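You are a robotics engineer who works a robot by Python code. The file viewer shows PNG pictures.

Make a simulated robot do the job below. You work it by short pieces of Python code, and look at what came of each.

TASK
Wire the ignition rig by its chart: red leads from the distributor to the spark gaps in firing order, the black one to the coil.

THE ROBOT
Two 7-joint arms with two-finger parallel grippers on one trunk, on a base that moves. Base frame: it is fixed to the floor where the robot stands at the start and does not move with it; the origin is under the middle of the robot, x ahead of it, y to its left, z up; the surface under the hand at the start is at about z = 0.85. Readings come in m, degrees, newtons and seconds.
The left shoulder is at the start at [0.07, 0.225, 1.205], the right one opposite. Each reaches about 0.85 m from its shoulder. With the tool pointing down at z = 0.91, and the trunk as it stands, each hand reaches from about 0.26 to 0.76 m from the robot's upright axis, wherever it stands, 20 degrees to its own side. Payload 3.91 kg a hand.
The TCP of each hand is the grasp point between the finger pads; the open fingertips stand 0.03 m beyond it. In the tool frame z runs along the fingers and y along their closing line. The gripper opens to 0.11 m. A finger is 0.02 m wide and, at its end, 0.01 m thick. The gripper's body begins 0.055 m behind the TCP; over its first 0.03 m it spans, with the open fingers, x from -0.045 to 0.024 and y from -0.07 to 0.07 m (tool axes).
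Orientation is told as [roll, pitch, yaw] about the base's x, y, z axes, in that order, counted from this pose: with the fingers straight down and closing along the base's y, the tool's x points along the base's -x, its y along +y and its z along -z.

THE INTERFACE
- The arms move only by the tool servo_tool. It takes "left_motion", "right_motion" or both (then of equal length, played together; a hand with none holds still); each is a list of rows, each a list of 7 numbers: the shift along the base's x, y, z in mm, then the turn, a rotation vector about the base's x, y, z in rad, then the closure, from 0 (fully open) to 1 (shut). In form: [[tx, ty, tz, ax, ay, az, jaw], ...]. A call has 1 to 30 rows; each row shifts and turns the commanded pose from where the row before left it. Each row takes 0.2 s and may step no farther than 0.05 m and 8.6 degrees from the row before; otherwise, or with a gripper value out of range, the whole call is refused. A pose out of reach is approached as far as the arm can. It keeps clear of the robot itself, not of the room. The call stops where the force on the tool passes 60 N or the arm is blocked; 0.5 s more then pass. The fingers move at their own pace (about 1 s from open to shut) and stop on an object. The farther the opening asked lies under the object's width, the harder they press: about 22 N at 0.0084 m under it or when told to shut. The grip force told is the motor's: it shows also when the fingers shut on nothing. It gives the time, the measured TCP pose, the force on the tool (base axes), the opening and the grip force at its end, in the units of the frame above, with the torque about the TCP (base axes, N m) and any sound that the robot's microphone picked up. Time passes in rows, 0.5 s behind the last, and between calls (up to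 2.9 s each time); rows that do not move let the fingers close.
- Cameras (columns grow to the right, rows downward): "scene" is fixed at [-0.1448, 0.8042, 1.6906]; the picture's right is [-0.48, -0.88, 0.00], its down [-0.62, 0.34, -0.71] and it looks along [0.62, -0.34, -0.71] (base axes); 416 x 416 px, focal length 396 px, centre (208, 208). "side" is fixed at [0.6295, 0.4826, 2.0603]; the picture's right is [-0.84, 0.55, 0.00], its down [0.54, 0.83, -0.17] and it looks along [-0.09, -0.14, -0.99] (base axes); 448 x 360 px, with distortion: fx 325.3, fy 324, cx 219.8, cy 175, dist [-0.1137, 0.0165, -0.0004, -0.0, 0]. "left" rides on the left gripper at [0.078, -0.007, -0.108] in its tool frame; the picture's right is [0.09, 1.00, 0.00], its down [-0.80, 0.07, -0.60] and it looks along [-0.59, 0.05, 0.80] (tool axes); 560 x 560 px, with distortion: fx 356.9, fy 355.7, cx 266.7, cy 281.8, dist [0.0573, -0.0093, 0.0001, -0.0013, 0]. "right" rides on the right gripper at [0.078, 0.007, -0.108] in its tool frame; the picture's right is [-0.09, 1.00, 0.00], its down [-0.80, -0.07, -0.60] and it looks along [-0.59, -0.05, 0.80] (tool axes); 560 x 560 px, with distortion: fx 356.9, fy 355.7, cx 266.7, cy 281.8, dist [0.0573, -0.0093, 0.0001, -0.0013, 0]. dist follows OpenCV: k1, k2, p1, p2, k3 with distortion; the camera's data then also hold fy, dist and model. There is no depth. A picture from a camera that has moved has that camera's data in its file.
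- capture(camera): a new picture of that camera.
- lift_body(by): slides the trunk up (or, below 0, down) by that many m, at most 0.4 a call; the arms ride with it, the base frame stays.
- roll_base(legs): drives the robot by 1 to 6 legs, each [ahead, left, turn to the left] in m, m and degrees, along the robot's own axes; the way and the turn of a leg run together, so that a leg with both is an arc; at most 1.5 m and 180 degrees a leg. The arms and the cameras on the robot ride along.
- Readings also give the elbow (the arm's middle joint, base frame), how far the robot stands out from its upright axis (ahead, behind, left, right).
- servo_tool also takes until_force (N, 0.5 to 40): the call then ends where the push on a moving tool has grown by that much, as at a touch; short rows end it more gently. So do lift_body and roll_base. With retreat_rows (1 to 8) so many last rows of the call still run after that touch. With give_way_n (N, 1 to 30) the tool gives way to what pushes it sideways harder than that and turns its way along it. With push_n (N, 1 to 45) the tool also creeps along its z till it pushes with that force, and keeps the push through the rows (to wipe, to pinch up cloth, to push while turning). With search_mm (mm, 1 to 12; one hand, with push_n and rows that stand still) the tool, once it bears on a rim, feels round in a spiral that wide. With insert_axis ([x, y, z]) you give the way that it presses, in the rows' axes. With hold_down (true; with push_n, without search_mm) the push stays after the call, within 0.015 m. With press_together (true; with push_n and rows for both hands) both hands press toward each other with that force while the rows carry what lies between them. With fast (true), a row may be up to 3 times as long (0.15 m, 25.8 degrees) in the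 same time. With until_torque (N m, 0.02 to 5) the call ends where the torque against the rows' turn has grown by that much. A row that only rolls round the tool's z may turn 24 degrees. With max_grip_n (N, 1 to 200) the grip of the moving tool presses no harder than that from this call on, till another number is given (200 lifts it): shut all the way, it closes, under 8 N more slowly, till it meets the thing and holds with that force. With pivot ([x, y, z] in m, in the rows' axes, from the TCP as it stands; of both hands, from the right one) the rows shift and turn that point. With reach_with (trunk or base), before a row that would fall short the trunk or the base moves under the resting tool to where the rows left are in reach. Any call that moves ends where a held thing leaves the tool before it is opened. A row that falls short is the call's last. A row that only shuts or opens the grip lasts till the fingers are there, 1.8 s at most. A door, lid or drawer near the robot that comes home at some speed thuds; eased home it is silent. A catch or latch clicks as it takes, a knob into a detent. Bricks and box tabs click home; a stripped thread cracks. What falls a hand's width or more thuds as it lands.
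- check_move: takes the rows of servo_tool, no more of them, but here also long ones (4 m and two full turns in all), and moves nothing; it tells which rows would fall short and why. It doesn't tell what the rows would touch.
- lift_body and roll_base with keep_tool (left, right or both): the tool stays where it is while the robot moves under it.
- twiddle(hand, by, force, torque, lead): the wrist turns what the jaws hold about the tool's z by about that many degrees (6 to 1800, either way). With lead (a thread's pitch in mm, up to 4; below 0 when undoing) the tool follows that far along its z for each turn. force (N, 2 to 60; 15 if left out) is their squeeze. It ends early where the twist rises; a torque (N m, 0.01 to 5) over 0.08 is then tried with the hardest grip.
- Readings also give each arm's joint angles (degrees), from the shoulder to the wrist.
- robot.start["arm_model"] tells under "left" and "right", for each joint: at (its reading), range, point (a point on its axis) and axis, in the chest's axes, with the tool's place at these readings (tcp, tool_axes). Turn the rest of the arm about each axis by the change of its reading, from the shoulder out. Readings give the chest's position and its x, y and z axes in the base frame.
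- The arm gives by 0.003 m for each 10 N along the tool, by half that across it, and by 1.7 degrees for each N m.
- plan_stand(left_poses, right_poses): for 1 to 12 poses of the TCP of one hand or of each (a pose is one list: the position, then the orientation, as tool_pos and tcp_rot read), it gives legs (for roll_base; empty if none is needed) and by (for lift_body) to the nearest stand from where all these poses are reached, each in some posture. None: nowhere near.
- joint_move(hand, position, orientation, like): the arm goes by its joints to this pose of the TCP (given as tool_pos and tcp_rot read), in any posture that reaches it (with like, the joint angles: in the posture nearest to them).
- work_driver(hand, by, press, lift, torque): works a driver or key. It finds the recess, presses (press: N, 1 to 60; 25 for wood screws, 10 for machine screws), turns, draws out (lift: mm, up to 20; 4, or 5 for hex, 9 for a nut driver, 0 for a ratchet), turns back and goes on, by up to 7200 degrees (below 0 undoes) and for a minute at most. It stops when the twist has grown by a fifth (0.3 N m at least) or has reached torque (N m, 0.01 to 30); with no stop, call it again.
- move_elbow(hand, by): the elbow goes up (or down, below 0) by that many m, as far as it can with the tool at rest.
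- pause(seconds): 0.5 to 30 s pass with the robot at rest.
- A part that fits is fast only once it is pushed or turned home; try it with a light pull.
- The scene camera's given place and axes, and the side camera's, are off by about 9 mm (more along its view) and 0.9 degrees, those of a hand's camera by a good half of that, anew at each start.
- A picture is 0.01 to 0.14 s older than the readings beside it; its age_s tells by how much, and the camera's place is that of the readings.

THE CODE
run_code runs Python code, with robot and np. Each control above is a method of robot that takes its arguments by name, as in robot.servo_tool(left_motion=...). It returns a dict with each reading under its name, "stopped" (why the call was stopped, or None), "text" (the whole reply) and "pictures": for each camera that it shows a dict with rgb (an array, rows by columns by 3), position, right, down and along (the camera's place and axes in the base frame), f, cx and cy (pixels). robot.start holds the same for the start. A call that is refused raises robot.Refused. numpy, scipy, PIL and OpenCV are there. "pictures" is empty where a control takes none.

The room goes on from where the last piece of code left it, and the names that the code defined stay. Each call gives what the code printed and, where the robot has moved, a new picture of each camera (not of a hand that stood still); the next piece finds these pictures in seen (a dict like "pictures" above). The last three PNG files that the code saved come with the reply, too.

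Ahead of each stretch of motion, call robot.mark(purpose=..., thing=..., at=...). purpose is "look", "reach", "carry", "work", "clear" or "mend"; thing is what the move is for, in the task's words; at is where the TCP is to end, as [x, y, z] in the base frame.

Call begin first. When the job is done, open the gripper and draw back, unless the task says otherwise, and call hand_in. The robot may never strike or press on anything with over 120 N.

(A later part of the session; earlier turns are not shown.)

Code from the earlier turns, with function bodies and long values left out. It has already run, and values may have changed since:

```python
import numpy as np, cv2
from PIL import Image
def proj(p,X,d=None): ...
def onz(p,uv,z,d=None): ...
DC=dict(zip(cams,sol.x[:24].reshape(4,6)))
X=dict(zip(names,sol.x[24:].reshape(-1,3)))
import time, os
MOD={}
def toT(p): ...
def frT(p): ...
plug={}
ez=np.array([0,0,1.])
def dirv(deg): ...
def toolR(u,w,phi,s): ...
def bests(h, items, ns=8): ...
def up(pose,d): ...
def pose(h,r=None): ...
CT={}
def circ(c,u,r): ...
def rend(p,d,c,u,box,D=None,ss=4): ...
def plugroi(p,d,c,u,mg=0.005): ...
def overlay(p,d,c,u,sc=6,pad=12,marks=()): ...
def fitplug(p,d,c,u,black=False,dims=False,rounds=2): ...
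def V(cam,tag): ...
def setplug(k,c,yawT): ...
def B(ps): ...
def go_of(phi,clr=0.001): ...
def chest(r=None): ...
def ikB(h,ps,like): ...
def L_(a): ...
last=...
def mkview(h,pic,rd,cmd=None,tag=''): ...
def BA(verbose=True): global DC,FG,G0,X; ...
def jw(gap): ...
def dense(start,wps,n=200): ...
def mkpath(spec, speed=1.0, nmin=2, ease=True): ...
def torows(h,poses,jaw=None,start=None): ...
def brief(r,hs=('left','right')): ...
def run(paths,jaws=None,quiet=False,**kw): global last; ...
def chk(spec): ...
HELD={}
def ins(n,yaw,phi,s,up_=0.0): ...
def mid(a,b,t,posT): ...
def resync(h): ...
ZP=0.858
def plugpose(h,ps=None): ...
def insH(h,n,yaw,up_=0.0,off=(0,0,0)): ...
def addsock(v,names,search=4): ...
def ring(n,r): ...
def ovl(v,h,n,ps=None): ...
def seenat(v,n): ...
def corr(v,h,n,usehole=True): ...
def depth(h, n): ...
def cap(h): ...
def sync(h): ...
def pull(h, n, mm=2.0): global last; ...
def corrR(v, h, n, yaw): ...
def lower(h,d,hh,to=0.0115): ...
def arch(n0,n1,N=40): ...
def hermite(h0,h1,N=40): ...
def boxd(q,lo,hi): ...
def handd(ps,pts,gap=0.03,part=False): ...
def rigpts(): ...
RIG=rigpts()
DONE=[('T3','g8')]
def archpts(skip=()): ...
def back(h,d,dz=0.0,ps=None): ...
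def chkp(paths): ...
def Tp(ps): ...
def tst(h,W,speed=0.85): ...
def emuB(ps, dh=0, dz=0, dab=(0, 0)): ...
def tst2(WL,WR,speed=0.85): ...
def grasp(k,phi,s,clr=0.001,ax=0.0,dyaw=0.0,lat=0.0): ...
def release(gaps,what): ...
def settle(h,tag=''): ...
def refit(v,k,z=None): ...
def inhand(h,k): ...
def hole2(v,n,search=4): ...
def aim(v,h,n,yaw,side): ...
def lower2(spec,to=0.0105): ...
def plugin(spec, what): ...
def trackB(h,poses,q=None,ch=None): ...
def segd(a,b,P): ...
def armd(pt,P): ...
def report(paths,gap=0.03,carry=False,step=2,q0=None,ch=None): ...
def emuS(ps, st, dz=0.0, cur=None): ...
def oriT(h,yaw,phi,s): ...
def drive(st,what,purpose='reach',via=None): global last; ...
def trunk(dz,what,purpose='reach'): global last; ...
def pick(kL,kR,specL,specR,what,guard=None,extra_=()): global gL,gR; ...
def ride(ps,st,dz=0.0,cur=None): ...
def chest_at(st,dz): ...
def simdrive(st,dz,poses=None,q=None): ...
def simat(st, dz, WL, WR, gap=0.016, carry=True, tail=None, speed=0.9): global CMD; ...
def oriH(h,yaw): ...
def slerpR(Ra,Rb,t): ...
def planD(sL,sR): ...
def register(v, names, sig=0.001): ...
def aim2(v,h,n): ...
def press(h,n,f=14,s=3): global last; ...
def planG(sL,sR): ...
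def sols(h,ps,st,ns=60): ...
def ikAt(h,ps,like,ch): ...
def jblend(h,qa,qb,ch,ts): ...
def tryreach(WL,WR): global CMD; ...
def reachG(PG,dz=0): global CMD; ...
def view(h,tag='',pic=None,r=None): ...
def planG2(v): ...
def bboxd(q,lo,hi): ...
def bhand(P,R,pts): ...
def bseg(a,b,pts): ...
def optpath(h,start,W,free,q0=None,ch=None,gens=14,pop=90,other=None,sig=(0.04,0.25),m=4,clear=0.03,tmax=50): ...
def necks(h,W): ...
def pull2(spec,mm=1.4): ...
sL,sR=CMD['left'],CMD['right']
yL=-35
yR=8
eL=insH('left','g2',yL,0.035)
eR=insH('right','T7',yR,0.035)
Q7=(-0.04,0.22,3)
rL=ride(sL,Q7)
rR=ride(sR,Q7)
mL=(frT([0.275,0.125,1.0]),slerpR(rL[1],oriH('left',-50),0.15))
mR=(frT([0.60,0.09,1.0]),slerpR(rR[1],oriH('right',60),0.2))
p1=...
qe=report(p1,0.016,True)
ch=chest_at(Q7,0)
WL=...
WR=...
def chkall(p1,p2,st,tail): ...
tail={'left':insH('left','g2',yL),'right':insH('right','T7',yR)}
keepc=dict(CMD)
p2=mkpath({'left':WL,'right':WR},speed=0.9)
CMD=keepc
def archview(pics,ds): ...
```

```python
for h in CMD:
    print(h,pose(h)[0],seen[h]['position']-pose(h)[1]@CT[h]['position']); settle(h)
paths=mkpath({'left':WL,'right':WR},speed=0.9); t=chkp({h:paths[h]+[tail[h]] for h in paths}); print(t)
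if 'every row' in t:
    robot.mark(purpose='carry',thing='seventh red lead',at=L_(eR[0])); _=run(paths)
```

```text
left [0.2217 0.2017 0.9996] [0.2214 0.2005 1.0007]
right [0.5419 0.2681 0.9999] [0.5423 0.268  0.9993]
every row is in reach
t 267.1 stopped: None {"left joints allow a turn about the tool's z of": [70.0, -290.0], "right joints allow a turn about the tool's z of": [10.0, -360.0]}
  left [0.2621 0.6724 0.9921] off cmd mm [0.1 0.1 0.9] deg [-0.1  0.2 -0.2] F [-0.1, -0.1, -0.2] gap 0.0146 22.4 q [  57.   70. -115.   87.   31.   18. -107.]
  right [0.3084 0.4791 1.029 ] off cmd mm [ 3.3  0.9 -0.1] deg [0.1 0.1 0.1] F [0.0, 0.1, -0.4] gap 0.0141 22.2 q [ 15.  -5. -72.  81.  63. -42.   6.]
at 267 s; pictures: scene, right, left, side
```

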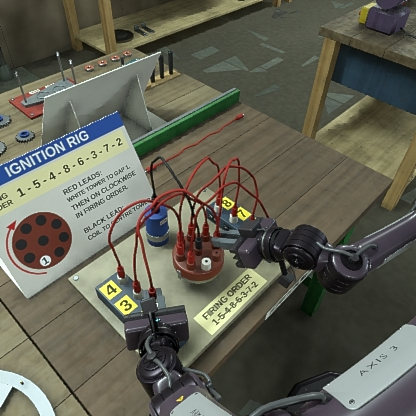

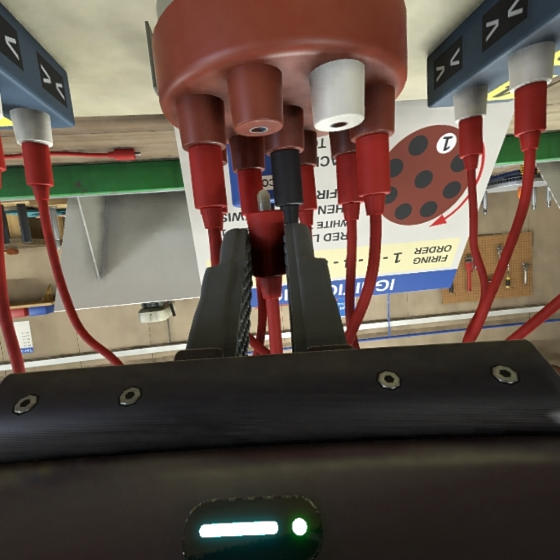

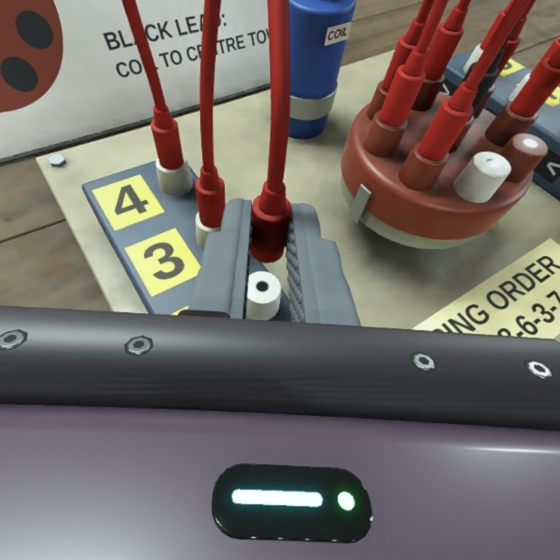

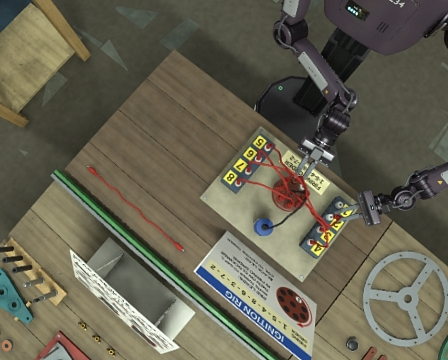

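```python
vl=settle('left','hov8'); vr=settle('right','hov8')
wr,t1=register(vr,['T7','T0']); wl,t2=register(vl,['g2','T0','T7'])
dL,hL=aim2(wl,'left','g2'); dR,hR=aim2(wr,'right','T7')
Image.fromarray(np.hstack([t1,t2])).save('a.png')
Image.fromarray(np.hstack([ovl(wl,'left','g2',wl['pose']),ovl(wr,'right','T7',wr['pose'])])).save('b.png')
```

```text
right T7 score 34 shift [ 3.1 -0.1  0. ]
right T0 score 97 shift [2.8 0.4 0. ]
right view shift (table, mm) [-0.4  0.4 -0.8] res px [-0.  -0.1  0.   0.1]
left g2 score 116 shift [-0.5 -0.3  0. ]
left T0 score 10 shift [ 4.1 -0.4  0. ]
left T7 score 16 shift [ 5.  -0.1  0. ]
left view shift (table, mm) [-4.5  2.   1.1] res px [-2.3 -7.2  0.   0.1  1.4  1. ]
left correct [ 5.1 -2.1  0. ] height 36.5 tilt [-0.2 -0.1]
right correct [-2.1 -0.1  0. ] height 33.9 tilt [-0.   0.1]
at 267 s; pictures: a.png, b.png
```

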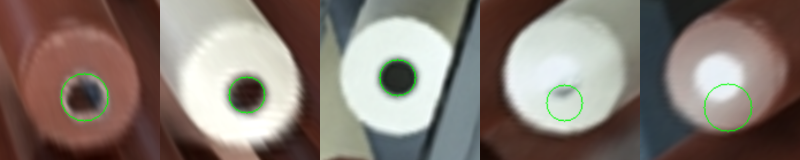

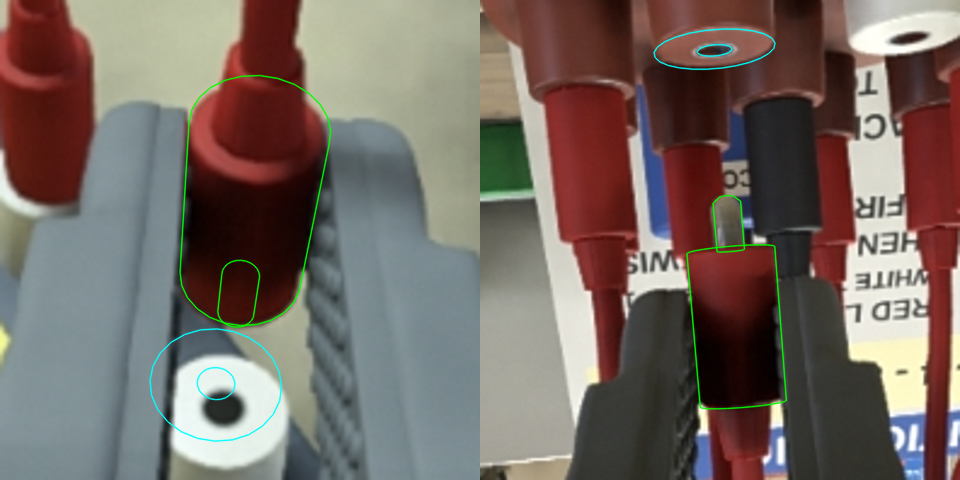

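```python
wl,t2=register(vl,['g2']); dL,hL=aim2(wl,'left','g2')
if np.linalg.norm(dL)<0.003: print(plugin({'right':('T7',dR,hR),'left':('g2',dL,hL)},'seventh red lead into tower T7 and spark gap 2'))
```

```text
left g2 score 116 shift [-0.5 -0.3  0. ]
left view shift (table, mm) [0.4 0.3 0.1] res px [-0. -0.]
left correct [ 0.2 -0.4  0. ] height 35.6 tilt [-0.2 -0.1]
lowered None [[-0.3, -0.8, 0.4], [0.0, -0.1, -0.1]]
t 271.9 stopped: stopped in row 3 (right hand): it sank and bears again, or is held from two sides; the commanded pose is now the measured one {'left_mean force': [0.03, 0.11, -0.35], 'right_mean force': [0.19, -0.43, 7.08], "right joints allow a turn about the tool's z of": [10.0, -360.0], 'the right tool went since the first touch': [-0.0002, 0.0, -0.0064], 'heard': 'snap', 'stopped in row 3 (right hand)': 'it sank and bears again, or is held from two sides; the commanded pose is now the measured one'}
  right [0.3038 0.4769 0.9934] off cmd mm [ -1.8  -1.  -12. ] deg [ 0.4 -0.8 -0.1] F [-0.4, -1.1, 0.6] gap 0.0141 22.1 q [ 13.  -6. -71.  76.  59. -36.  12.]
depth -0.4
t 275.7 stopped: stopped in row 3 (left hand): it sank and bears again, or is held from two sides; the commanded pose is now the measured one {'left_mean force': [-1.0, 0.56, 7.72], 'right_mean force': [0.55, -0.59, -1.19], "left joints allow a turn about the tool's z of": [80.0, -360.0], 'the left tool went since the first touch': [-0.0003, 0.0001, -0.0064], 'heard': 'snap', 'stopped in row 3 (left hand)': 'it sank and bears again, or is held from two sides; the commanded pose is now the measured one'}
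  left [0.2624 0.6729 0.9552] off cmd mm [  0.6   0.9 -11.4] deg [-0.2 -1.1  0. ] F [0.3, -1.6, 0.4] gap 0.0146 21.7 q [  50.   64. -114.   78.   37.   19. -105.]
depth -0.5
right pull: rose mm 0.0 F [-1.8, -1.7, -3.9] [-1.19, -1.86, -2.89] heard None None depth -0.4
left pull: rose mm 0.1 F [0.8, -1.0, -3.0] [0.06, -0.99, -1.98] heard None None depth -0.5
True
at 277 s; pictures: scene, right, left, side
```

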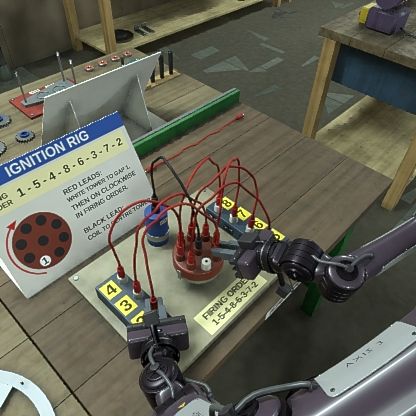

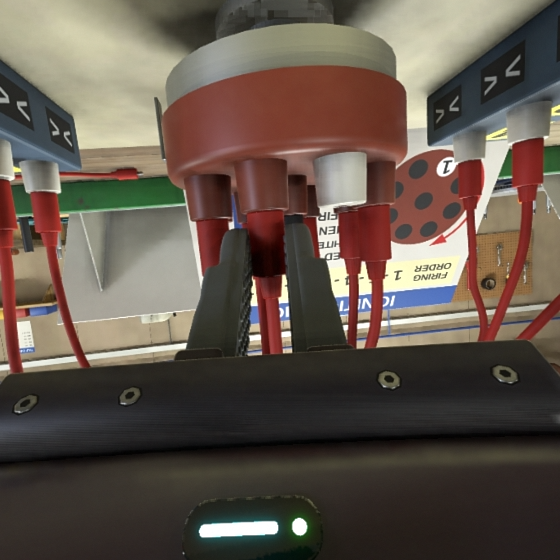

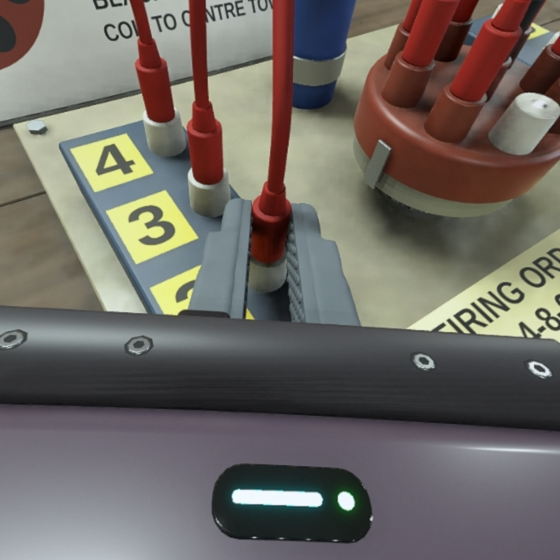

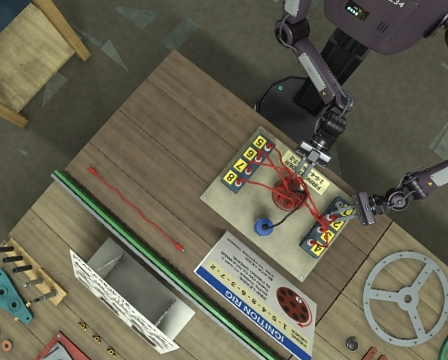

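```python
DONE.append(('T7','g2'))
def lying(pT,yaw,phi,s,dz=0.0):
    R=toolR(frT(dirv(yaw)),-ez,phi,s); return frT([pT[0],pT[1],ZP+dz])-go_of(phi)*R[:,2],R
for st in [(0.17,0.0,40,1.41),(0.17,0.02,35,1.41),(0.17,0.0,45,1.41),(0.17,0.0,30,1.36),(0.17,0.0,20,1.30),(0.175,0.03,30,1.41)]:
    print(st,np.round(bests('right',[(Tp(p),st) for p in (grasp('Hr',60,-1),grasp('Hr',65,-1),grasp('Hr',70,-1),up(grasp('Hr',65,-1),0.05),lying((0.7,-0.24),-110,65,-1,0.02),lying((0.56,-0.24),-125,65,-1,0.02),lying((0.47,-0.23),-135,65,-1,0.02))],24)[0]))
print(sols('right',grasp('Hr',65,-1),(0.17,0.0,40,1.41))); print(sols('right',lying((0.52,-0.24),-128,65,-1,0.02),(0.17,0.0,40,1.41)))
for st in [(0.15,-0.04,-8,1.41),(0.16,-0.03,-3,1.41),(0.17,-0.01,-10,1.41)]:
    print(st,'L',np.round(bests('left',[(Tp(lying(p,y,65,-1)),st) for p,y in (((0.785,0.065),50),((0.80,0.09),65),((0.75,0.03),40),((0.82,0.1),75))],16)[0]),'R',np.round(bests('right',[(Tp(lying(p,y,65,-1,0.02)),st) for p,y in (((0.56,-0.24),-125),((0.47,-0.23),-135),((0.42,-0.23),-140))],16)[0]))
for y in (-20,-10,0,10): print('T0',y,np.round(handd(ins('T0',y,65,-1),RIG,0.015,True)*1000),np.round(handd(ins('T0',y,65,-1),archpts(),0.022,True)*1000-4))
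```

```text
(0.17, 0.0, 40, 1.41) [35. 37. 37. 35. 16. 19. 25.]
(0.17, 0.02, 35, 1.41) [27. 31. 31. 36. 17. 16. 21.]
(0.17, 0.0, 45, 1.41) [38. 38. 39. 33. 19. 25. 28.]
(0.17, 0.0, 30, 1.36) [33. 34. 35. 29. 14.  5.  8.]
(0.17, 0.0, 20, 1.3) [29. 28. 30. 23.  4.  4.  4.]
(0.175, 0.03, 30, 1.41) [20. 25. 28. 36. 17. 13. 17.]
[[  34.     43.    -17.     25.    -50.    -60.    -22.      0.6    -0.19    1.24]
 [  66.     25.    133.     33.     39.     33.    144.      0.64   -0.08    1.29]
 [  22.     37.      7.     38.    -27.    -75.    -49.      0.57   -0.2     1.2 ]
 [  25.     27.     15.     38.     29.    -74.   -105.      0.56   -0.16    1.18]
 [  19.     33.     12.     42.     -6.    -78.    -70.      0.55   -0.19    1.18]
 [  36.     24.     25.     25.     50.    -60.   -129.      0.58   -0.12    1.2 ]
 [  44.     43.    -38.     15.    -56.    -47.    -12.      0.62   -0.17    1.26]]
[[  -2.     80.    -52.    109.    -67.    -23.    101.      0.56   -0.35    1.34]
 [ -31.    -10.     43.    112.    -43.   -100.    -13.      0.24   -0.19    1.15]
 [  78.     -6.    142.    113.     33.     -6.    162.      0.58    0.07    1.33]
 [  46.     81.   -105.    110.    -61.    -19.    105.      0.59   -0.33    1.36]
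 [ -39.     -2.     27.    114.      4.    -98.    -41.      0.23   -0.24    1.17]
 [ -41.     10.     13.    112.     46.   -101.    -67.      0.27   -0.29    1.17]
 [  20.     81.    -76.    110.    -64.    -21.    103.      0.58   -0.34    1.35]
 [ 166.    102.    142.    109.    -70.    -25.    100.      0.55   -0.36    1.33]]
(0.15, -0.04, -8, 1.41) L [ 32.  26.  36. -16.] R [9. 8. 9.]
(0.16, -0.03, -3, 1.41) L [ 24.  14.  29. -27.] R [8. 9. 9.]
(0.17, -0.01, -10, 1.41) L [34. 29. 36. 14.] R [9. 8. 9.]
T0 -20 [ 4. 14. 75. 77. 98.] [  9.  18.  62. 120.  95.]
T0 -10 [  4.  14.  79. 100.  97.] [  9.  13.  57. 114.  90.]
T0 0 [  4.  14.  79. 108.  97.] [  9.   8.  52. 108.  85.]
T0 10 [  5.  13.  73. 103.  96.] [  9.   3.  47. 102.  80.]
at 277 s; pictures: none, as the robot has not moved
```

```python
print(DONE)
print({k:(np.round(toT(v[0]),4),np.round(toT(v[1]),3)) for k,v in plug.items() if k[0] in 'HG'})
print({k:np.round(toT(v),4) for k,v in X.items()})
print(HELD)
```

```text
[('T3', 'g8'), ('T4', 'g6'), ('T2', 'g4'), ('T5', 'g3'), ('C', 'coil'), ('T6', 'g7'), ('T1', 'g5'), ('T7', 'g2')]
{'Gl': (array([0.7814, 0.1749, 0.858 ]), array([0.254, 0.967, 0.   ])), 'Gr': (array([ 0.6872, -0.2555,  0.858 ]), array([-0.148, -0.989,  0.   ])), 'Hl': (array([0.8945, 0.2004, 0.858 ]), array([0.02, 1.  , 0.  ])), 'Hr': (array([ 0.8907, -0.2427,  0.858 ]), array([-0.003, -1.   ,  0.   ]))}
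{'An': array([ 0.3503, -0.1871,  0.8585]), 'Bn': array([ 0.3815, -0.1384,  0.8585]), 'C': array([0.5014, 0.3839, 0.9649]), 'Cn': array([ 0.3512, -0.0745,  0.8585]), 'Dn': array([ 0.4613, -0.0411,  0.8585]), 'En': array([0.3299, 0.0557, 0.8585]), 'Gl': array([0.7863, 0.195 , 0.8585]), 'Gr': array([ 0.6836, -0.2757,  0.8585]), 'Hl': array([0.8953, 0.22  , 0.8585]), 'Kn': array([ 0.377 , -0.0117,  0.8585]), 'T0': array([0.4598, 0.4013, 0.9649]), 'T1': array([0.4843, 0.4256, 0.9649]), 'T2': array([0.5188, 0.4255, 0.9649]), 'T3': array([0.5431, 0.401 , 0.9649]), 'T4': array([0.5429, 0.3665, 0.9649]), 'T5': array([0.5185, 0.3422, 0.9649]), 'T6': array([0.484 , 0.3424, 0.9649]), 'T7': array([0.4597, 0.3668, 0.9649]), 'b1': array([0.3675, 0.61  , 0.8708]), 'b4': array([0.6984, 0.6081, 0.8707]), 'b8': array([0.695 , 0.158 , 0.8707]), 'coil': array([0.6519, 0.3836, 0.9941]), 'g1': array([0.4178, 0.5473, 0.9305]), 'g2': array([0.4738, 0.5471, 0.9305]), 'g3': array([0.5298, 0.5469, 0.9305]), 'g4': array([0.5857, 0.5467, 0.9305]), 'g6': array([0.4727, 0.221 , 0.9305]), 'g7': array([0.5286, 0.2208, 0.9305]), 'g8': array([0.5846, 0.2206, 0.9305]), 'g5': array([0.4167, 0.2212, 0.9305]), 'cAn': array([ 0.3698, -0.1863,  0.8585]), 'cBn': array([ 0.3995, -0.1381,  0.8587]), 'cCn': array([ 0.3714, -0.0723,  0.8584]), 'cDn': array([ 0.481 , -0.04  ,  0.8585]), 'cCf': array([ 0.8117, -0.0703,  0.8585]), 'cBf': array([ 0.8393, -0.1738,  0.8585]), 'cAf': array([ 0.8117, -0.1947,  0.8585]), 'cEf': array([0.7933, 0.0396, 0.8585])}
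{'left': [array([-0.0015,  0.    ,  0.0276]), array([-0.9283,  0.    ,  0.3718])], 'right': [array([0.0011, 0.    , 0.0288]), array([0.8662, 0.    , 0.4997])]}
at 277 s; pictures: none, as the robot has not moved
```

```python
ps={c:robot.capture(camera=c)['pictures'][c] for c in ('scene','side')}
Image.fromarray(ps['scene']['rgb']).resize((1040,1040),Image.BICUBIC).save('a.png')
Image.fromarray(ps['side']['rgb']).resize((1120,900),Image.BICUBIC).save('b.png')
print(last['text'])
```

```text
clock: 276.6
left_tool_pos: [0.2625, 0.673, 0.9553]
left_tcp_rot: [0.1, 69.1, 162.5]
left_wrist_force: [0.8, -1.0, -3.0]
left_mean force: [0.06, -0.99, -1.98]
left_torque: [-0.04, 0.05, -0.01]
left_finger_gap: 0.0146
left_grip_force: 22.0
left_joint angles: [50.2, 63.7, -113.8, 78.2, 37.1, 19.2, -104.9]
left_elbow: [-0.1123, 0.711, 1.3104]
right_tool_pos: [0.3039, 0.477, 0.9934]
right_tcp_rot: [0.6, -60.7, 25.3]
right_wrist_force: [-1.8, -1.7, -3.9]
right_mean force: [-1.19, -1.86, -2.89]
right_torque: [-0.09, 0.12, 0.03]
right_finger_gap: 0.0141
right_grip_force: 22.2
right_joint angles: [13.3, -5.5, -71.1, 75.5, 59.4, -36.4, 11.4]
right_elbow: [0.0921, 0.0795, 1.1254]
left joints allow a turn about the tool's z of: [80.0, -360.0]
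right joints allow a turn about the tool's z of: [10.0, -360.0]
trunk travel left (down, up): [-0.906, 0.034]
robot x, y, heading: [-0.1013, 0.1948, 20.7]
stands out: [0.551, 0.265, 0.557, 0.282]
chest position: [-0.104, 0.1995, 1.4099]
chest axes: [[0.9346, 0.3558, -0.0033], [-0.3558, 0.9346, -0.0022], [0.0023, 0.0032, 1.0]]
at 277 s; pictures: a.png, b.png
```

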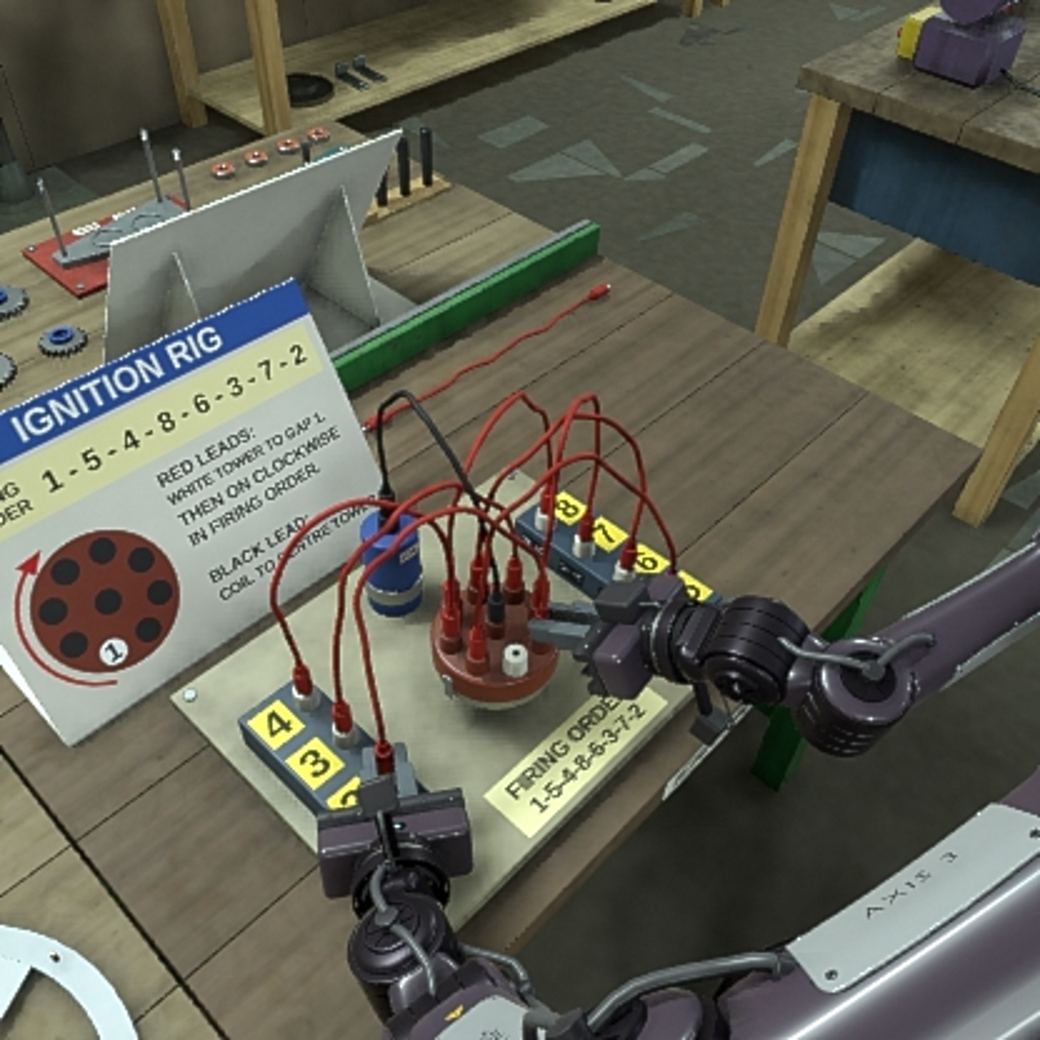

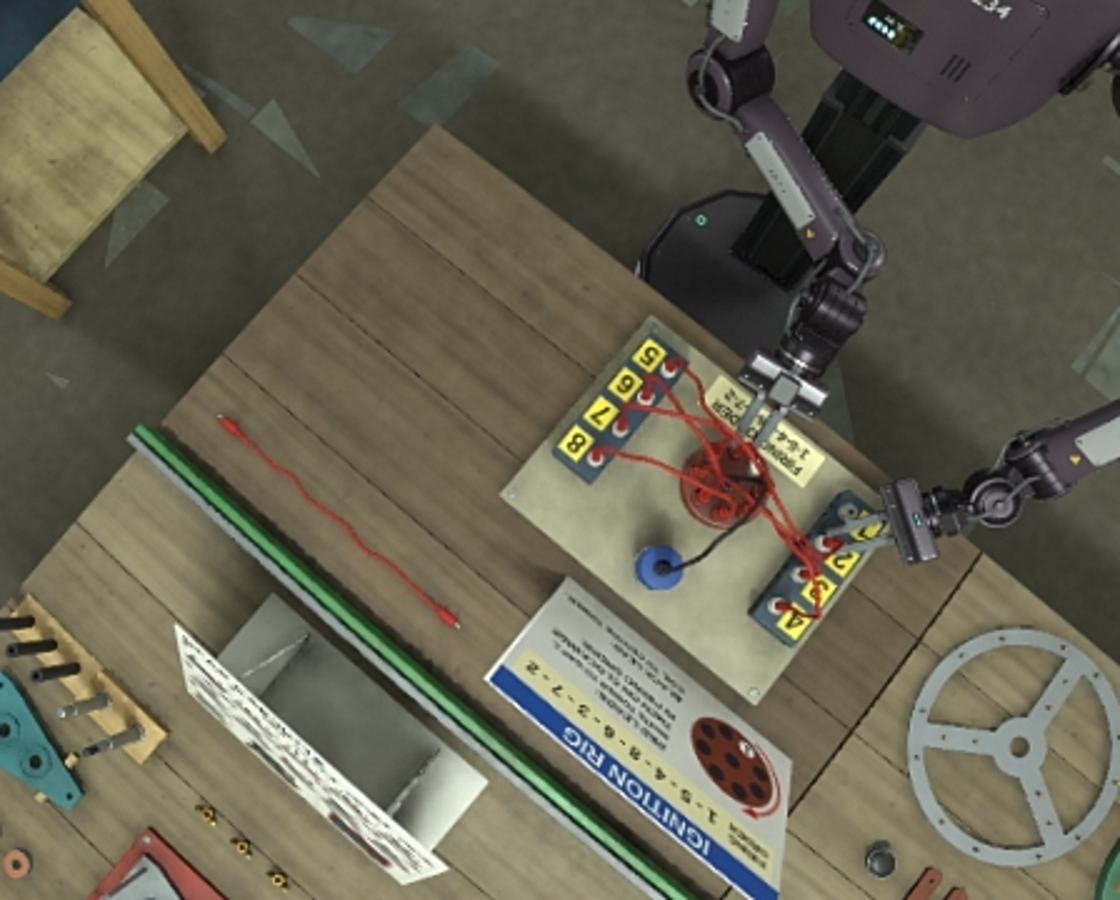

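```python
t0=time.time()
items=[];keys=[]
for hd in (-10,0,10,20,30,40):
    for z in (1.15,1.25,1.33,1.41):
        for phi in (60,68):
            items.append((Tp(grasp('Hr',phi,-1)),(0.17,0.0,hd,z))); keys.append((hd,z,phi))
m,q=bests('right',items,ns=16)
for k,a,b in zip(keys,m,q): print(k,round(a),np.round(b))
print(time.time()-t0)
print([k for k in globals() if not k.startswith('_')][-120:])
```

```text
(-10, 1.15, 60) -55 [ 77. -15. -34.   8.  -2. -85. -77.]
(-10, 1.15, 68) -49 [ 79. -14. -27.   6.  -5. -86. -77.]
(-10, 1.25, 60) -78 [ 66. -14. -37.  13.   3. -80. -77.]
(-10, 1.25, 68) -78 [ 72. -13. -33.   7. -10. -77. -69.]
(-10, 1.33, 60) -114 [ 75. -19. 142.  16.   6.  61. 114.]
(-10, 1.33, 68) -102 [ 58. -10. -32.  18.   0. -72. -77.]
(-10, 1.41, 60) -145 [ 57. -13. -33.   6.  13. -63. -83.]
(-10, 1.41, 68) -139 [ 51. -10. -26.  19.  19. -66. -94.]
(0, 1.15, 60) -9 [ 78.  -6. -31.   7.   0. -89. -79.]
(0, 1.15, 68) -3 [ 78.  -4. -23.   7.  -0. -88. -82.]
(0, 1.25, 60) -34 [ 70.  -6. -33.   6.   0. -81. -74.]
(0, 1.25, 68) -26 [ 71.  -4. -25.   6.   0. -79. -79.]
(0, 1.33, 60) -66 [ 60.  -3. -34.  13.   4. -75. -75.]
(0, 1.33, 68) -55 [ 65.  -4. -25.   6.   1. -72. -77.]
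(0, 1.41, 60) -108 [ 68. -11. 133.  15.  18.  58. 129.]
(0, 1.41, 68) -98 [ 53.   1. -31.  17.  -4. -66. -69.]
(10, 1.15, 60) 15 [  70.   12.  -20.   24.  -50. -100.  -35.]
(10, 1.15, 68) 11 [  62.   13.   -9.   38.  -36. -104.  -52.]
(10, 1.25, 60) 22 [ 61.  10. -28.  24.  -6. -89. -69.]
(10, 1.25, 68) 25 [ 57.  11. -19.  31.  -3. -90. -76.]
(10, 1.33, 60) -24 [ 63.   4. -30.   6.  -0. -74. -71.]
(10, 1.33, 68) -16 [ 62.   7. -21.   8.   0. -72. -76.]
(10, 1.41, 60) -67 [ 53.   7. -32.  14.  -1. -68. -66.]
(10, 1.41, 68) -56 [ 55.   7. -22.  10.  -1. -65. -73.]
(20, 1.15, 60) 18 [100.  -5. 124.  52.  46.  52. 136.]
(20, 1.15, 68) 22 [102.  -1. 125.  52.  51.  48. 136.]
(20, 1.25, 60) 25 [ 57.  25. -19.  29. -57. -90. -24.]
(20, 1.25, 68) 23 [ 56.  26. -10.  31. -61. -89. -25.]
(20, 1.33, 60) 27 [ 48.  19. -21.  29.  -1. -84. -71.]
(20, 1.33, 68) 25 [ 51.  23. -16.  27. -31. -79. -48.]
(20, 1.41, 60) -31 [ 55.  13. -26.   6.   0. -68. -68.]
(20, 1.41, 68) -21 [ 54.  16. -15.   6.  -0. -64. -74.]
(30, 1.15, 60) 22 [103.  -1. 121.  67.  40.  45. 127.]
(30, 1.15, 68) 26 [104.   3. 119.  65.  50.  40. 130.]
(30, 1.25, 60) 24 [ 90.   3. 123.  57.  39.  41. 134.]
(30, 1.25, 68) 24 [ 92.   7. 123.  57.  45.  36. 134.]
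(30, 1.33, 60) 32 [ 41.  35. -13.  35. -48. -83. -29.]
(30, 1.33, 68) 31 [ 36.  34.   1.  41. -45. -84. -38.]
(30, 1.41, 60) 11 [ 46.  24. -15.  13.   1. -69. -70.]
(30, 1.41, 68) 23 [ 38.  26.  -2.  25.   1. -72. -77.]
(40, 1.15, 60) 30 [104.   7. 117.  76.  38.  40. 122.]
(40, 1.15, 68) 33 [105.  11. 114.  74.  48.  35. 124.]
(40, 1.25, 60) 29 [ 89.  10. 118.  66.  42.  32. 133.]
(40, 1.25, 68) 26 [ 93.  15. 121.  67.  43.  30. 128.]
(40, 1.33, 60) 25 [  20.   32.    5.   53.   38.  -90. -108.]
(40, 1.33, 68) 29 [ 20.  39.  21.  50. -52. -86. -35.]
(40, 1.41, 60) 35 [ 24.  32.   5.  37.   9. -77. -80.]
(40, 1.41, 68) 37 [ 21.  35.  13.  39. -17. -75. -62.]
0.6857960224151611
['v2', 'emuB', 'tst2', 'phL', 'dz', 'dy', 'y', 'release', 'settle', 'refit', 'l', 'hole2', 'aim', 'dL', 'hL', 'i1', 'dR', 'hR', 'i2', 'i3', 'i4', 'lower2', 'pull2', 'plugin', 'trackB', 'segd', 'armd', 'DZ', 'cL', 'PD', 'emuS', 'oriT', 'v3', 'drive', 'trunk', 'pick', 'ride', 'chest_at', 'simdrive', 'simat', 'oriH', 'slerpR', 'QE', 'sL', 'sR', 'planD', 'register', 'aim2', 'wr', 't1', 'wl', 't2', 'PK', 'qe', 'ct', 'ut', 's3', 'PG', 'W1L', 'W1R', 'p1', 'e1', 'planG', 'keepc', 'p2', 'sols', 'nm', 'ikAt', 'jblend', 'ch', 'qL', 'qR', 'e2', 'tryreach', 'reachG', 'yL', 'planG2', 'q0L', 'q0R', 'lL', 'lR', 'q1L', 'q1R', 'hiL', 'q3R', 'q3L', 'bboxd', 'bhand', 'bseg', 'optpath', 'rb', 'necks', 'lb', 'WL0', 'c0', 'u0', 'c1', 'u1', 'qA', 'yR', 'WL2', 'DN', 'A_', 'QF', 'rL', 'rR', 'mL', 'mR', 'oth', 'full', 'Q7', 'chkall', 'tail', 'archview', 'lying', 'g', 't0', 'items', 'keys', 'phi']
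at 277 s; pictures: none, as the robot has not moved
```

```python
t0=time.time()
stands=[(a,b,hd,z) for a,b in ((0.17,-0.02),(0.17,0.03),(0.12,-0.07),(0.12,0.0)) for hd in (-10,0,10,20) for z in (1.33,1.41)]
holds=[(pa,pb,th) for pa in (0.42,0.5,0.58,0.66) for pb in (-0.34,-0.28,-0.22) for th in (-90,-105,-120,-135)]
itR=[];itL=[];itL2=[];keys=[]
for st in stands:
    for pa,pb,th in holds:
        itR.append((Tp(lying((pa,pb),th,62,-1,0.02)),st))
        for it,lag in ((itL,0),(itL2,-12)):
            e=np.array([pa,pb])-0.44*dirv(th+lag)[:2]
            it.append((Tp(lying(e,th+180+1.5*lag,65,-1)),st))
        keys.append((st,(pa,pb,th)))
mR_,qR_=bests('right',itR,ns=8); print(time.time()-t0)
mL_,qL_=bests('left',itL,ns=6); mL2_,qL2_=bests('left',itL2,ns=6); print(time.time()-t0)
sc=np.minimum(mR_,np.minimum(mL_,mL2_))
for i in np.argsort(-sc)[:30]: print(keys[i],round(mR_[i]),round(mL_[i]),round(mL2_[i]),np.round(qR_[i]),np.round(qL_[i]))
print()
for hd in (10,20):
    I=[i for i in np.argsort(-sc) if keys[i][0][2]==hd][:8]
    for i in I: print(keys[i],round(mR_[i]),round(mL_[i]),round(mL2_[i]),np.round(qR_[i]),np.round(qL_[i]))
print(np.degrees(MOD['right']['lim']).round().T, np.degrees(MOD['left']['lim']).round().T)
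```

```text
10.123847723007202
25.330328702926636
((0.12, -0.07, -10, 1.41), (0.66, -0.34, -90)) 27 27 33 [ 37.   4. -43.  48.  -7. -86. -60.] [  24.    6.  -34.   56.   55.  -88. -107.]
((0.12, -0.07, 0, 1.41), (0.66, -0.28, -90)) 25 33 25 [  31.    2.  -43.   50.   48.  -89. -103.] [ 36.  12. -37.  48. -49. -82. -19.]
((0.12, -0.07, 0, 1.41), (0.66, -0.22, -90)) 24 34 30 [ 42.   1. -41.  39. -53. -87.  -8.] [ 32.  17. -32.  53. -42. -81. -30.]
((0.12, 0.0, -10, 1.41), (0.66, -0.28, -90)) 28 24 31 [ 36.   5. -42.  48.  -8. -86. -60.] [ 22.  10. -35.  62.  31. -91. -83.]
((0.12, 0.0, 0, 1.41), (0.66, -0.22, -90)) 25 28 23 [ 34.  10. -35.  53. -44. -90. -23.] [ 27.   7. -36.  56.  15. -87. -77.]
((0.12, 0.0, -10, 1.41), (0.66, -0.34, -90)) 34 22 24 [ 39.  11. -40.  46. -29. -81. -46.] [ 29.  -1. -39.  48.  50. -89. -97.]
((0.17, -0.02, -10, 1.41), (0.66, -0.22, -90)) 22 23 37 [ 29.   0. -54.  56.  35. -93. -88.] [  7.  20. -26.  80.  23. -92. -81.]
((0.17, 0.03, 0, 1.41), (0.66, -0.28, -90)) 24 23 21 [ 20.  21. -23.  71. -49. -91. -26.] [ 25.   0. -50.  57.  45. -92. -92.]
((0.12, 0.0, -10, 1.41), (0.66, -0.22, -90)) 21 25 35 [ 37.  -2. -46.  44.   3. -87. -66.] [ 17.  17. -23.  68. -10. -90. -55.]
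((0.17, 0.03, -10, 1.41), (0.66, -0.22, -90)) 26 21 25 [ 34.   7. -41.  55. -52. -89. -17.] [ 14.  17. -37.  74.  43. -94. -92.]
((0.17, -0.02, 0, 1.41), (0.66, -0.34, -90)) 24 23 21 [  16.   19.  -35.   73.   39.  -91. -101.] [ 29.   3. -38.  55. -44. -92. -15.]
((0.17, -0.02, 0, 1.41), (0.66, -0.28, -90)) 21 24 27 [ 20.  17. -43.  72.  38. -94. -93.] [ 27.   9. -34.  61. -50. -91. -14.]
((0.17, -0.02, -10, 1.41), (0.66, -0.28, -90)) 24 20 36 [ 27.   6. -49.  61.  33. -91. -92.] [ 14.  15. -20.  74. -44. -95. -20.]
((0.17, -0.02, -10, 1.41), (0.66, -0.22, -105)) 20 37 24 [ 37.  -3. -38.  44. -42. -94. -12.] [ 37.  22. -37.  49. -47. -73. -30.]
((0.17, 0.03, 0, 1.41), (0.66, -0.22, -90)) 20 25 30 [ 19.  17. -31.  74. -23. -95. -43.] [  23.    5.  -45.   61.   53.  -90. -104.]
((0.12, 0.0, -10, 1.41), (0.58, -0.22, -90)) 20 21 35 [ 27.   7. -40.  65. -44. -95. -22.] [  3.  22. -25.  87.   2. -94. -59.]
((0.12, 0.0, 0, 1.41), (0.58, -0.28, -90)) 20 20 30 [ 13.  22. -38.  82.  24. -95. -81.] [ 19.  10. -48.  72.  27. -95. -75.]
((0.17, 0.03, -10, 1.41), (0.58, -0.34, -105)) 19 28 22 [ 13.  21. -32.  79.  10. -96. -69.] [ 33.   6. -41.  53. -53. -87. -11.]
((0.17, 0.03, 10, 1.41), (0.42, -0.28, -105)) 21 19 25 [-39.  30.  -7. 117.  -8. -94. -35.] [ 16.  12. -65.  85.  -0. -96. -54.]
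((0.17, -0.02, 20, 1.41), (0.42, -0.28, -105)) 19 23 24 [-39.  38. -24. 119.  38. -96. -53.] [ 21.   8. -59.  78. -43. -92. -26.]
((0.12, -0.07, 0, 1.41), (0.58, -0.34, -90)) 19 20 31 [ 14.  18. -24.  79. -42. -96. -29.] [ 20.  10. -33.  69. -45. -95. -18.]
((0.12, -0.07, -10, 1.41), (0.58, -0.28, -90)) 19 21 32 [ 26.   6. -57.  66.  34. -96. -85.] [  3.  20. -16.  85. -33. -94. -34.]
((0.17, 0.03, -10, 1.41), (0.66, -0.28, -90)) 28 19 30 [ 32.  14. -38.  60. -46. -87. -28.] [ 18.  11. -25.  69. -44. -96. -16.]
((0.17, -0.02, 10, 1.41), (0.42, -0.34, -105)) 21 19 25 [-37.  23.   3. 115. -42. -94. -14.] [ 16.  10. -60.  83. -20. -96. -38.]
((0.17, -0.02, -10, 1.41), (0.66, -0.34, -90)) 29 18 29 [ 33.  14. -38.  59. -49. -86. -25.] [ 18.  10. -27.  70. -35. -97. -23.]
((0.12, -0.07, 20, 1.41), (0.5, -0.34, -90)) 20 20 18 [-24.  34. -19. 108.  37. -95. -79.] [ 22.   2. -69.  69.  41. -95. -87.]
((0.12, -0.07, -10, 1.41), (0.58, -0.22, -90)) 18 25 35 [ 30.  -1. -45.  58. -43. -97. -18.] [  1.  24.  -8.  84. -45. -90. -28.]
((0.17, 0.03, -10, 1.41), (0.66, -0.34, -90)) 31 18 27 [ 30.  19. -34.  62. -37. -84. -40.] [ 23.   5. -48.  62.  40. -97. -79.]
((0.17, 0.03, 10, 1.41), (0.58, -0.28, -90)) 21 18 21 [-12.  27.  -8.  99. -20. -94. -47.] [ 20.   5. -58.  72.  12. -97. -59.]
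((0.17, 0.03, 0, 1.41), (0.5, -0.34, -105)) 18 21 18 [-13.  23.  -3. 100. -37. -97. -31.] [ 25.   1. -48.  64. -46. -94. -16.]

((0.17, 0.03, 10, 1.41), (0.42, -0.28, -105)) 21 19 25 [-39.  30.  -7. 117.  -8. -94. -35.] [ 16.  12. -65.  85.  -0. -96. -54.]
((0.17, -0.02, 10, 1.41), (0.42, -0.34, -105)) 21 19 25 [-37.  23.   3. 115. -42. -94. -14.] [ 16.  10. -60.  83. -20. -96. -38.]
((0.17, 0.03, 10, 1.41), (0.58, -0.28, -90)) 21 18 21 [-12.  27.  -8.  99. -20. -94. -47.] [ 20.   5. -58.  72.  12. -97. -59.]
((0.12, -0.07, 10, 1.41), (0.5, -0.34, -90)) 18 18 29 [-12.  33. -27. 104.  19. -97. -67.] [ 14.  13. -54.  82.   3. -97. -53.]
((0.12, -0.07, 10, 1.41), (0.58, -0.34, -90)) 18 23 17 [  2.  22. -11.  88. -40. -97. -31.] [ 25.  -0. -55.  60.  37. -91. -88.]
((0.17, -0.02, 10, 1.41), (0.58, -0.28, -90)) 17 19 27 [ -8.  25. -14.  98. -26. -98. -38.] [ 17.  10. -51.  77.  -1. -96. -53.]
((0.12, 0.0, 10, 1.41), (0.5, -0.28, -90)) 19 17 27 [-12.  34. -28. 103.  26. -96. -73.] [ 15.  12. -57.  81.   8. -98. -56.]
((0.12, 0.0, 10, 1.41), (0.58, -0.28, -90)) 19 23 17 [  1.  23. -10.  88. -40. -96. -32.] [ 27.   2. -46.  60. -30. -92. -30.]
((0.17, -0.02, 20, 1.41), (0.42, -0.28, -105)) 19 23 24 [-39.  38. -24. 119.  38. -96. -53.] [ 21.   8. -59.  78. -43. -92. -26.]
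((0.12, -0.07, 20, 1.41), (0.5, -0.34, -90)) 20 20 18 [-24.  34. -19. 108.  37. -95. -79.] [ 22.   2. -69.  69.  41. -95. -87.]
((0.12, 0.0, 20, 1.41), (0.5, -0.28, -90)) 22 19 18 [-27.  32. -12. 109.  24. -93. -71.] [ 22.   1. -54.  68. -40. -96. -20.]
((0.17, 0.03, 20, 1.41), (0.42, -0.22, -105)) 18 24 24 [-42.  19.   1. 118. -40. -97.  -5.] [ 21.   9. -59.  79. -44. -91. -27.]
((0.17, -0.02, 20, 1.41), (0.5, -0.28, -90)) 22 17 27 [-35.  32.  -9. 115.  -5. -93. -42.] [ 14.  11. -59.  84. -14. -98. -40.]
((0.12, 0.0, 20, 1.41), (0.42, -0.22, -90)) 17 19 29 [-22.  43. -40. 115.  40. -98. -60.] [ 11.  20. -61.  93.   0. -96. -52.]
((0.17, -0.02, 20, 1.41), (0.42, -0.22, -90)) 17 19 27 [-25.  45. -44. 119.  25. -98. -39.] [  3.  26. -53. 101. -24. -96. -33.]
((0.12, -0.07, 20, 1.41), (0.42, -0.28, -90)) 16 19 28 [-31.  25. -11. 115. -36. -99. -13.] [ 12.  21. -66.  93.  21. -96. -69.]
[[ -66.  -23. -147.    2.  -84. -115. -172.]
 [ 170.  147.  147.  144.   84.  115.  172.]] [[ -66.  -23. -147.    2.  -84. -115. -172.]
 [ 170.  147.  147.  144.   84.  115.  172.]]
at 277 s; pictures: none, as the robot has not moved
```

```python
t0=time.time()
stands=[(a,b,hd,z) for a,b in ((0.17,-0.02),(0.15,-0.05)) for hd,z in ((20,1.33),(25,1.36),(30,1.39),(33,1.41),(38,1.41))]
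mg,qg=bests('right',[(Tp(grasp('Hr',65,-1)),st) for st in stands],ns=16)
for st,a,b in zip(stands,mg,qg): print(st,round(a),np.round(b))
holds=[(pa,pb,th) for pa in (0.36,0.42,0.48,0.54,0.60) for pb in (-0.42,-0.37,-0.32) for th in (-75,-90,-100,-110)]
itR=[];itL=[];itL2=[];keys=[]
for st in stands:
    for pa,pb,th in holds:
        itR.append((Tp(lying((pa,pb),th,65,-1,0.02)),st))
        for it,lag in ((itL,0),(itL2,-15)):
            e=np.array([pa,pb])-0.44*dirv(th+lag)[:2]
            it.append((Tp(lying(e,th+180+1.5*lag,65,-1)),st))
        keys.append((st,(pa,pb,th)))
mR_,qR_=bests('right',itR,ns=8)
mL_,qL_=bests('left',itL,ns=6); mL2_,qL2_=bests('left',itL2,ns=6); print(time.time()-t0)
sc=np.minimum(mR_,np.minimum(mL_,mL2_))
for st in stands:
    I=[i for i in np.argsort(-sc) if keys[i][0]==st][:4]
    for i in I: print(keys[i],round(mR_[i]),round(mL_[i]),round(mL2_[i]),np.round(qR_[i]),np.round(qL_[i]))
print('RIG',np.round(np.array([toT(p) for p in RIG]).min(0),3),np.round(np.array([toT(p) for p in RIG]).max(0),3))
sd=ps['side']
for uv in ((437,124),(165,413),(500,493),(652,315),(218,150),(68,310)):
    z=0.0 if uv[0] in (218,68) else 0.85
    print(uv,np.round(toT(onz(sd,np.array(uv)/2.5-0.3,z,DC['side'])),3))
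```

```text
(0.17, -0.02, 20, 1.33) 30 [ 47.  18. -16.  32.   2. -84. -76.]
(0.17, -0.02, 25, 1.36) 31 [ 41.  22. -11.  33.  -1. -82. -72.]
(0.17, -0.02, 30, 1.39) 27 [ 38.  22.  -3.  29.  20. -76. -92.]
(0.17, -0.02, 33, 1.41) 27 [ 35.  26.  -2.  29.   6. -75. -78.]
(0.17, -0.02, 38, 1.41) 35 [ 26.  29.   7.  37.   8. -77. -81.]
(0.15, -0.05, 20, 1.33) -7 [ 61.  12. -21.   7.   0. -74. -72.]
(0.15, -0.05, 25, 1.36) -4 [ 58.  17. -17.   7.   0. -71. -71.]
(0.15, -0.05, 30, 1.39) -4 [ 53.  21. -14.   7.   0. -68. -71.]
(0.15, -0.05, 33, 1.41) -7 [ 50.  24. -11.   7.   0. -66. -71.]
(0.15, -0.05, 38, 1.41) 20 [ 38.  30.  -2.  22.  -2. -72. -70.]
10.539700746536255
((0.17, -0.02, 20, 1.33), (0.42, -0.32, -110)) 10 12 12 [ -54.   38.   -7.  134.   49. -101.  -68.] [  21.    0.  -57.   83.  -28. -103.  -48.]
((0.17, -0.02, 20, 1.33), (0.48, -0.32, -100)) 13 9 15 [ -45.   37.   -4.  129.   43. -102.  -77.] [  23.    5.  -66.   86.    7. -106.  -66.]
((0.17, -0.02, 20, 1.33), (0.54, -0.32, -90)) 15 6 18 [ -37.   26.    6.  125.   14. -100.  -76.] [  22.    5.  -64.   87.    8. -109.  -59.]
((0.17, -0.02, 20, 1.33), (0.36, -0.32, -110)) 6 9 18 [-59.  -2.  26. 138. -56. -93. -11.] [  17.    9.  -66.   96.  -12. -106.  -55.]
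((0.17, -0.02, 25, 1.36), (0.36, -0.32, -110)) 12 15 15 [ 27.  80. -94. 132. -71. -48. 100.] [  20.    5.  -70.   88.  -16. -100.  -52.]
((0.17, -0.02, 25, 1.36), (0.42, -0.32, -100)) 12 12 18 [-54.   6.  26. 130. -56. -89. -12.] [  21.    8.  -76.   90.   11. -103.  -65.]
((0.17, -0.02, 25, 1.36), (0.42, -0.37, -100)) 16 11 10 [ 17.  91. -82. 128. -60. -45.  71.] [  20.    0.  -76.   84.    1. -104.  -53.]
((0.17, -0.02, 25, 1.36), (0.54, -0.32, -90)) 20 11 10 [-36.   9.  26. 121. -40. -95. -42.] [  26.   -1.  -76.   75.   34. -104.  -79.]
((0.17, -0.02, 30, 1.39), (0.36, -0.32, -100)) 17 14 21 [-27.  77. -47. 127. -60. -59.  78.] [  14.    9.  -72.   91.  -28. -101.  -33.]
((0.17, -0.02, 30, 1.39), (0.48, -0.32, -90)) 17 14 14 [ -2.  81. -57. 120. -67. -48.  67.] [  18.    3.  -73.   82.   -3. -101.  -48.]
((0.17, -0.02, 30, 1.39), (0.36, -0.37, -100)) 17 13 12 [151.  92. 124. 127. -35. -53.  64.] [  18.    3.  -85.   86.    0. -102.  -49.]
((0.17, -0.02, 30, 1.39), (0.42, -0.32, -90)) 19 12 22 [-18.  79. -49. 125. -63. -57.  69.] [  18.   11.  -84.   92.   17. -103.  -56.]
((0.17, -0.02, 33, 1.41), (0.36, -0.32, -100)) 20 18 18 [-28.  76. -51. 124. -49. -59.  72.] [ 19.   8. -84.  87.   3. -97. -55.]
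((0.17, -0.02, 33, 1.41), (0.36, -0.32, -90)) 20 14 24 [-13.  77. -71. 124. -42. -64.  63.] [  16.   16.  -90.   96.   11. -101.  -47.]
((0.17, -0.02, 33, 1.41), (0.42, -0.37, -90)) 23 14 13 [-12.  88. -71. 121. -33. -51.  53.] [  17.    2.  -86.   82.    4. -101.  -45.]
((0.17, -0.02, 33, 1.41), (0.36, -0.42, -90)) 24 11 13 [143.  90. 115. 120.  -4. -51.  37.] [  11.    0.  -88.   84.  -15. -104.  -22.]
((0.17, -0.02, 38, 1.41), (0.36, -0.32, -90)) 20 14 23 [  5.  79. -96. 124. -32. -62.  66.] [  12.   12.  -79.   93.  -28. -101.  -23.]
((0.17, -0.02, 38, 1.41), (0.42, -0.32, -90)) 21 16 13 [ 10.  83. -91. 123. -42. -53.  68.] [ 20.   4. -92.  82.  31. -99. -71.]
((0.17, -0.02, 38, 1.41), (0.36, -0.37, -90)) 22 13 18 [-13.  85. -88. 122.  -9. -57.  46.] [  15.    6.  -93.   89.    1. -102.  -39.]
((0.17, -0.02, 38, 1.41), (0.54, -0.32, -75)) 28 12 12 [  7.  87. -75. 116. -45. -46.  46.] [  19.   -3.  -88.   75.   34. -103.  -63.]
((0.15, -0.05, 20, 1.33), (0.42, -0.32, -110)) 11 15 13 [ -46.    7.   14.  133.  -24. -104.  -33.] [  26.    5.  -66.   84.   13. -100.  -82.]
((0.15, -0.05, 20, 1.33), (0.6, -0.32, -90)) 9 12 9 [ -15.   15.   13.  112.  -27. -106.  -54.] [  28.   -5.  -45.   68.  -32. -103.  -36.]
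((0.15, -0.05, 20, 1.33), (0.42, -0.32, -100)) 11 8 21 [ -44.   49.  -20.  133.   52. -103.  -67.] [  14.   10.  -55.   96.  -21. -107.  -47.]
((0.15, -0.05, 20, 1.33), (0.36, -0.37, -110)) 7 10 15 [-55.  -6.  31. 137. -52. -93. -22.] [  20.    4.  -66.   90.  -13. -105.  -55.]
((0.15, -0.05, 25, 1.36), (0.42, -0.32, -100)) 15 13 20 [-50.  41. -16. 129.  55. -96. -72.] [  24.    9.  -78.   87.   30. -102.  -83.]
((0.15, -0.05, 25, 1.36), (0.54, -0.32, -90)) 16 14 12 [-31.  12.  19. 119. -35. -99. -43.] [  24.    1.  -64.   76.    7. -101.  -63.]
((0.15, -0.05, 25, 1.36), (0.42, -0.37, -100)) 15 12 12 [-51.   3.  31. 128. -54. -89. -22.] [  20.    1.  -68.   83.  -13. -103.  -48.]
((0.15, -0.05, 25, 1.36), (0.48, -0.32, -90)) 19 10 21 [-43.  38. -11. 125.  49. -96. -83.] [  16.    8.  -62.   89.  -11. -105.  -47.]
((0.15, -0.05, 30, 1.39), (0.36, -0.37, -100)) 18 15 15 [-32.  82. -43. 126. -53. -54.  73.] [  19.    5.  -82.   86.    5. -100.  -56.]
((0.15, -0.05, 30, 1.39), (0.36, -0.32, -100)) 13 16 19 [ 26.  72. -97. 126. -71. -53.  98.] [ 16.  10. -68.  90. -27. -99. -37.]
((0.15, -0.05, 30, 1.39), (0.42, -0.37, -90)) 20 12 16 [-14.  84. -54. 124. -56. -52.  64.] [  15.    5.  -76.   87.   -7. -103.  -40.]
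((0.15, -0.05, 30, 1.39), (0.36, -0.32, -90)) 11 11 22 [ 23.  70. -96. 126. -73. -59.  92.] [   7.   17.  -66.  100.  -32. -104.  -23.]
((0.15, -0.05, 33, 1.41), (0.36, -0.32, -100)) 21 20 18 [ 21.  72. -96. 123. -62. -53.  93.] [ 18.   7. -71.  83. -34. -95. -30.]
((0.15, -0.05, 33, 1.41), (0.42, -0.32, -90)) 21 17 21 [ 30.  74. -99. 121. -63. -51.  81.] [ 20.   8. -87.  84.  36. -98. -77.]
((0.15, -0.05, 33, 1.41), (0.36, -0.32, -90)) 21 15 27 [-27.  68. -45. 123. -63. -66.  70.] [  11.   16.  -73.   95.  -23. -100.  -28.]
((0.15, -0.05, 33, 1.41), (0.42, -0.37, -90)) 23 15 14 [ -9.  84. -64. 121. -47. -51.  61.] [  18.    3.  -84.   81.   12. -100.  -55.]
((0.15, -0.05, 38, 1.41), (0.36, -0.32, -90)) 20 16 26 [  1.  74. -82. 124. -53. -61.  79.] [ 19.  14. -91.  93.  22. -99. -62.]
((0.15, -0.05, 38, 1.41), (0.42, -0.32, -90)) 23 18 14 [-15.  77. -56. 121. -58. -54.  73.] [ 20.   6. -83.  83.  16. -97. -64.]
((0.15, -0.05, 38, 1.41), (0.36, -0.37, -90)) 20 14 19 [ -2.  83. -90. 124. -27. -58.  59.] [  17.    8.  -91.   89.    9. -101.  -49.]
((0.15, -0.05, 38, 1.41), (0.36, -0.42, -90)) 23 12 12 [-11.  88. -90. 121.  -9. -52.  46.] [  12.   -1.  -82.   82.  -31. -103.  -17.]
RIG [ 0.385 -0.32   0.85 ] [0.96  0.675 1.112]
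(437, 124) [ 0.308 -0.331  0.85 ]
(165, 413) [ 0.944 -0.343  0.85 ]
(500, 493) [0.706 0.139 0.85 ]
(652, 315) [0.345 0.143 0.85 ]
(218, 150) [ 0.445 -1.191  0.   ]
(68, 310) [ 1.054 -1.195  0.   ]
at 277 s; pictures: none, as the robot has not moved
```

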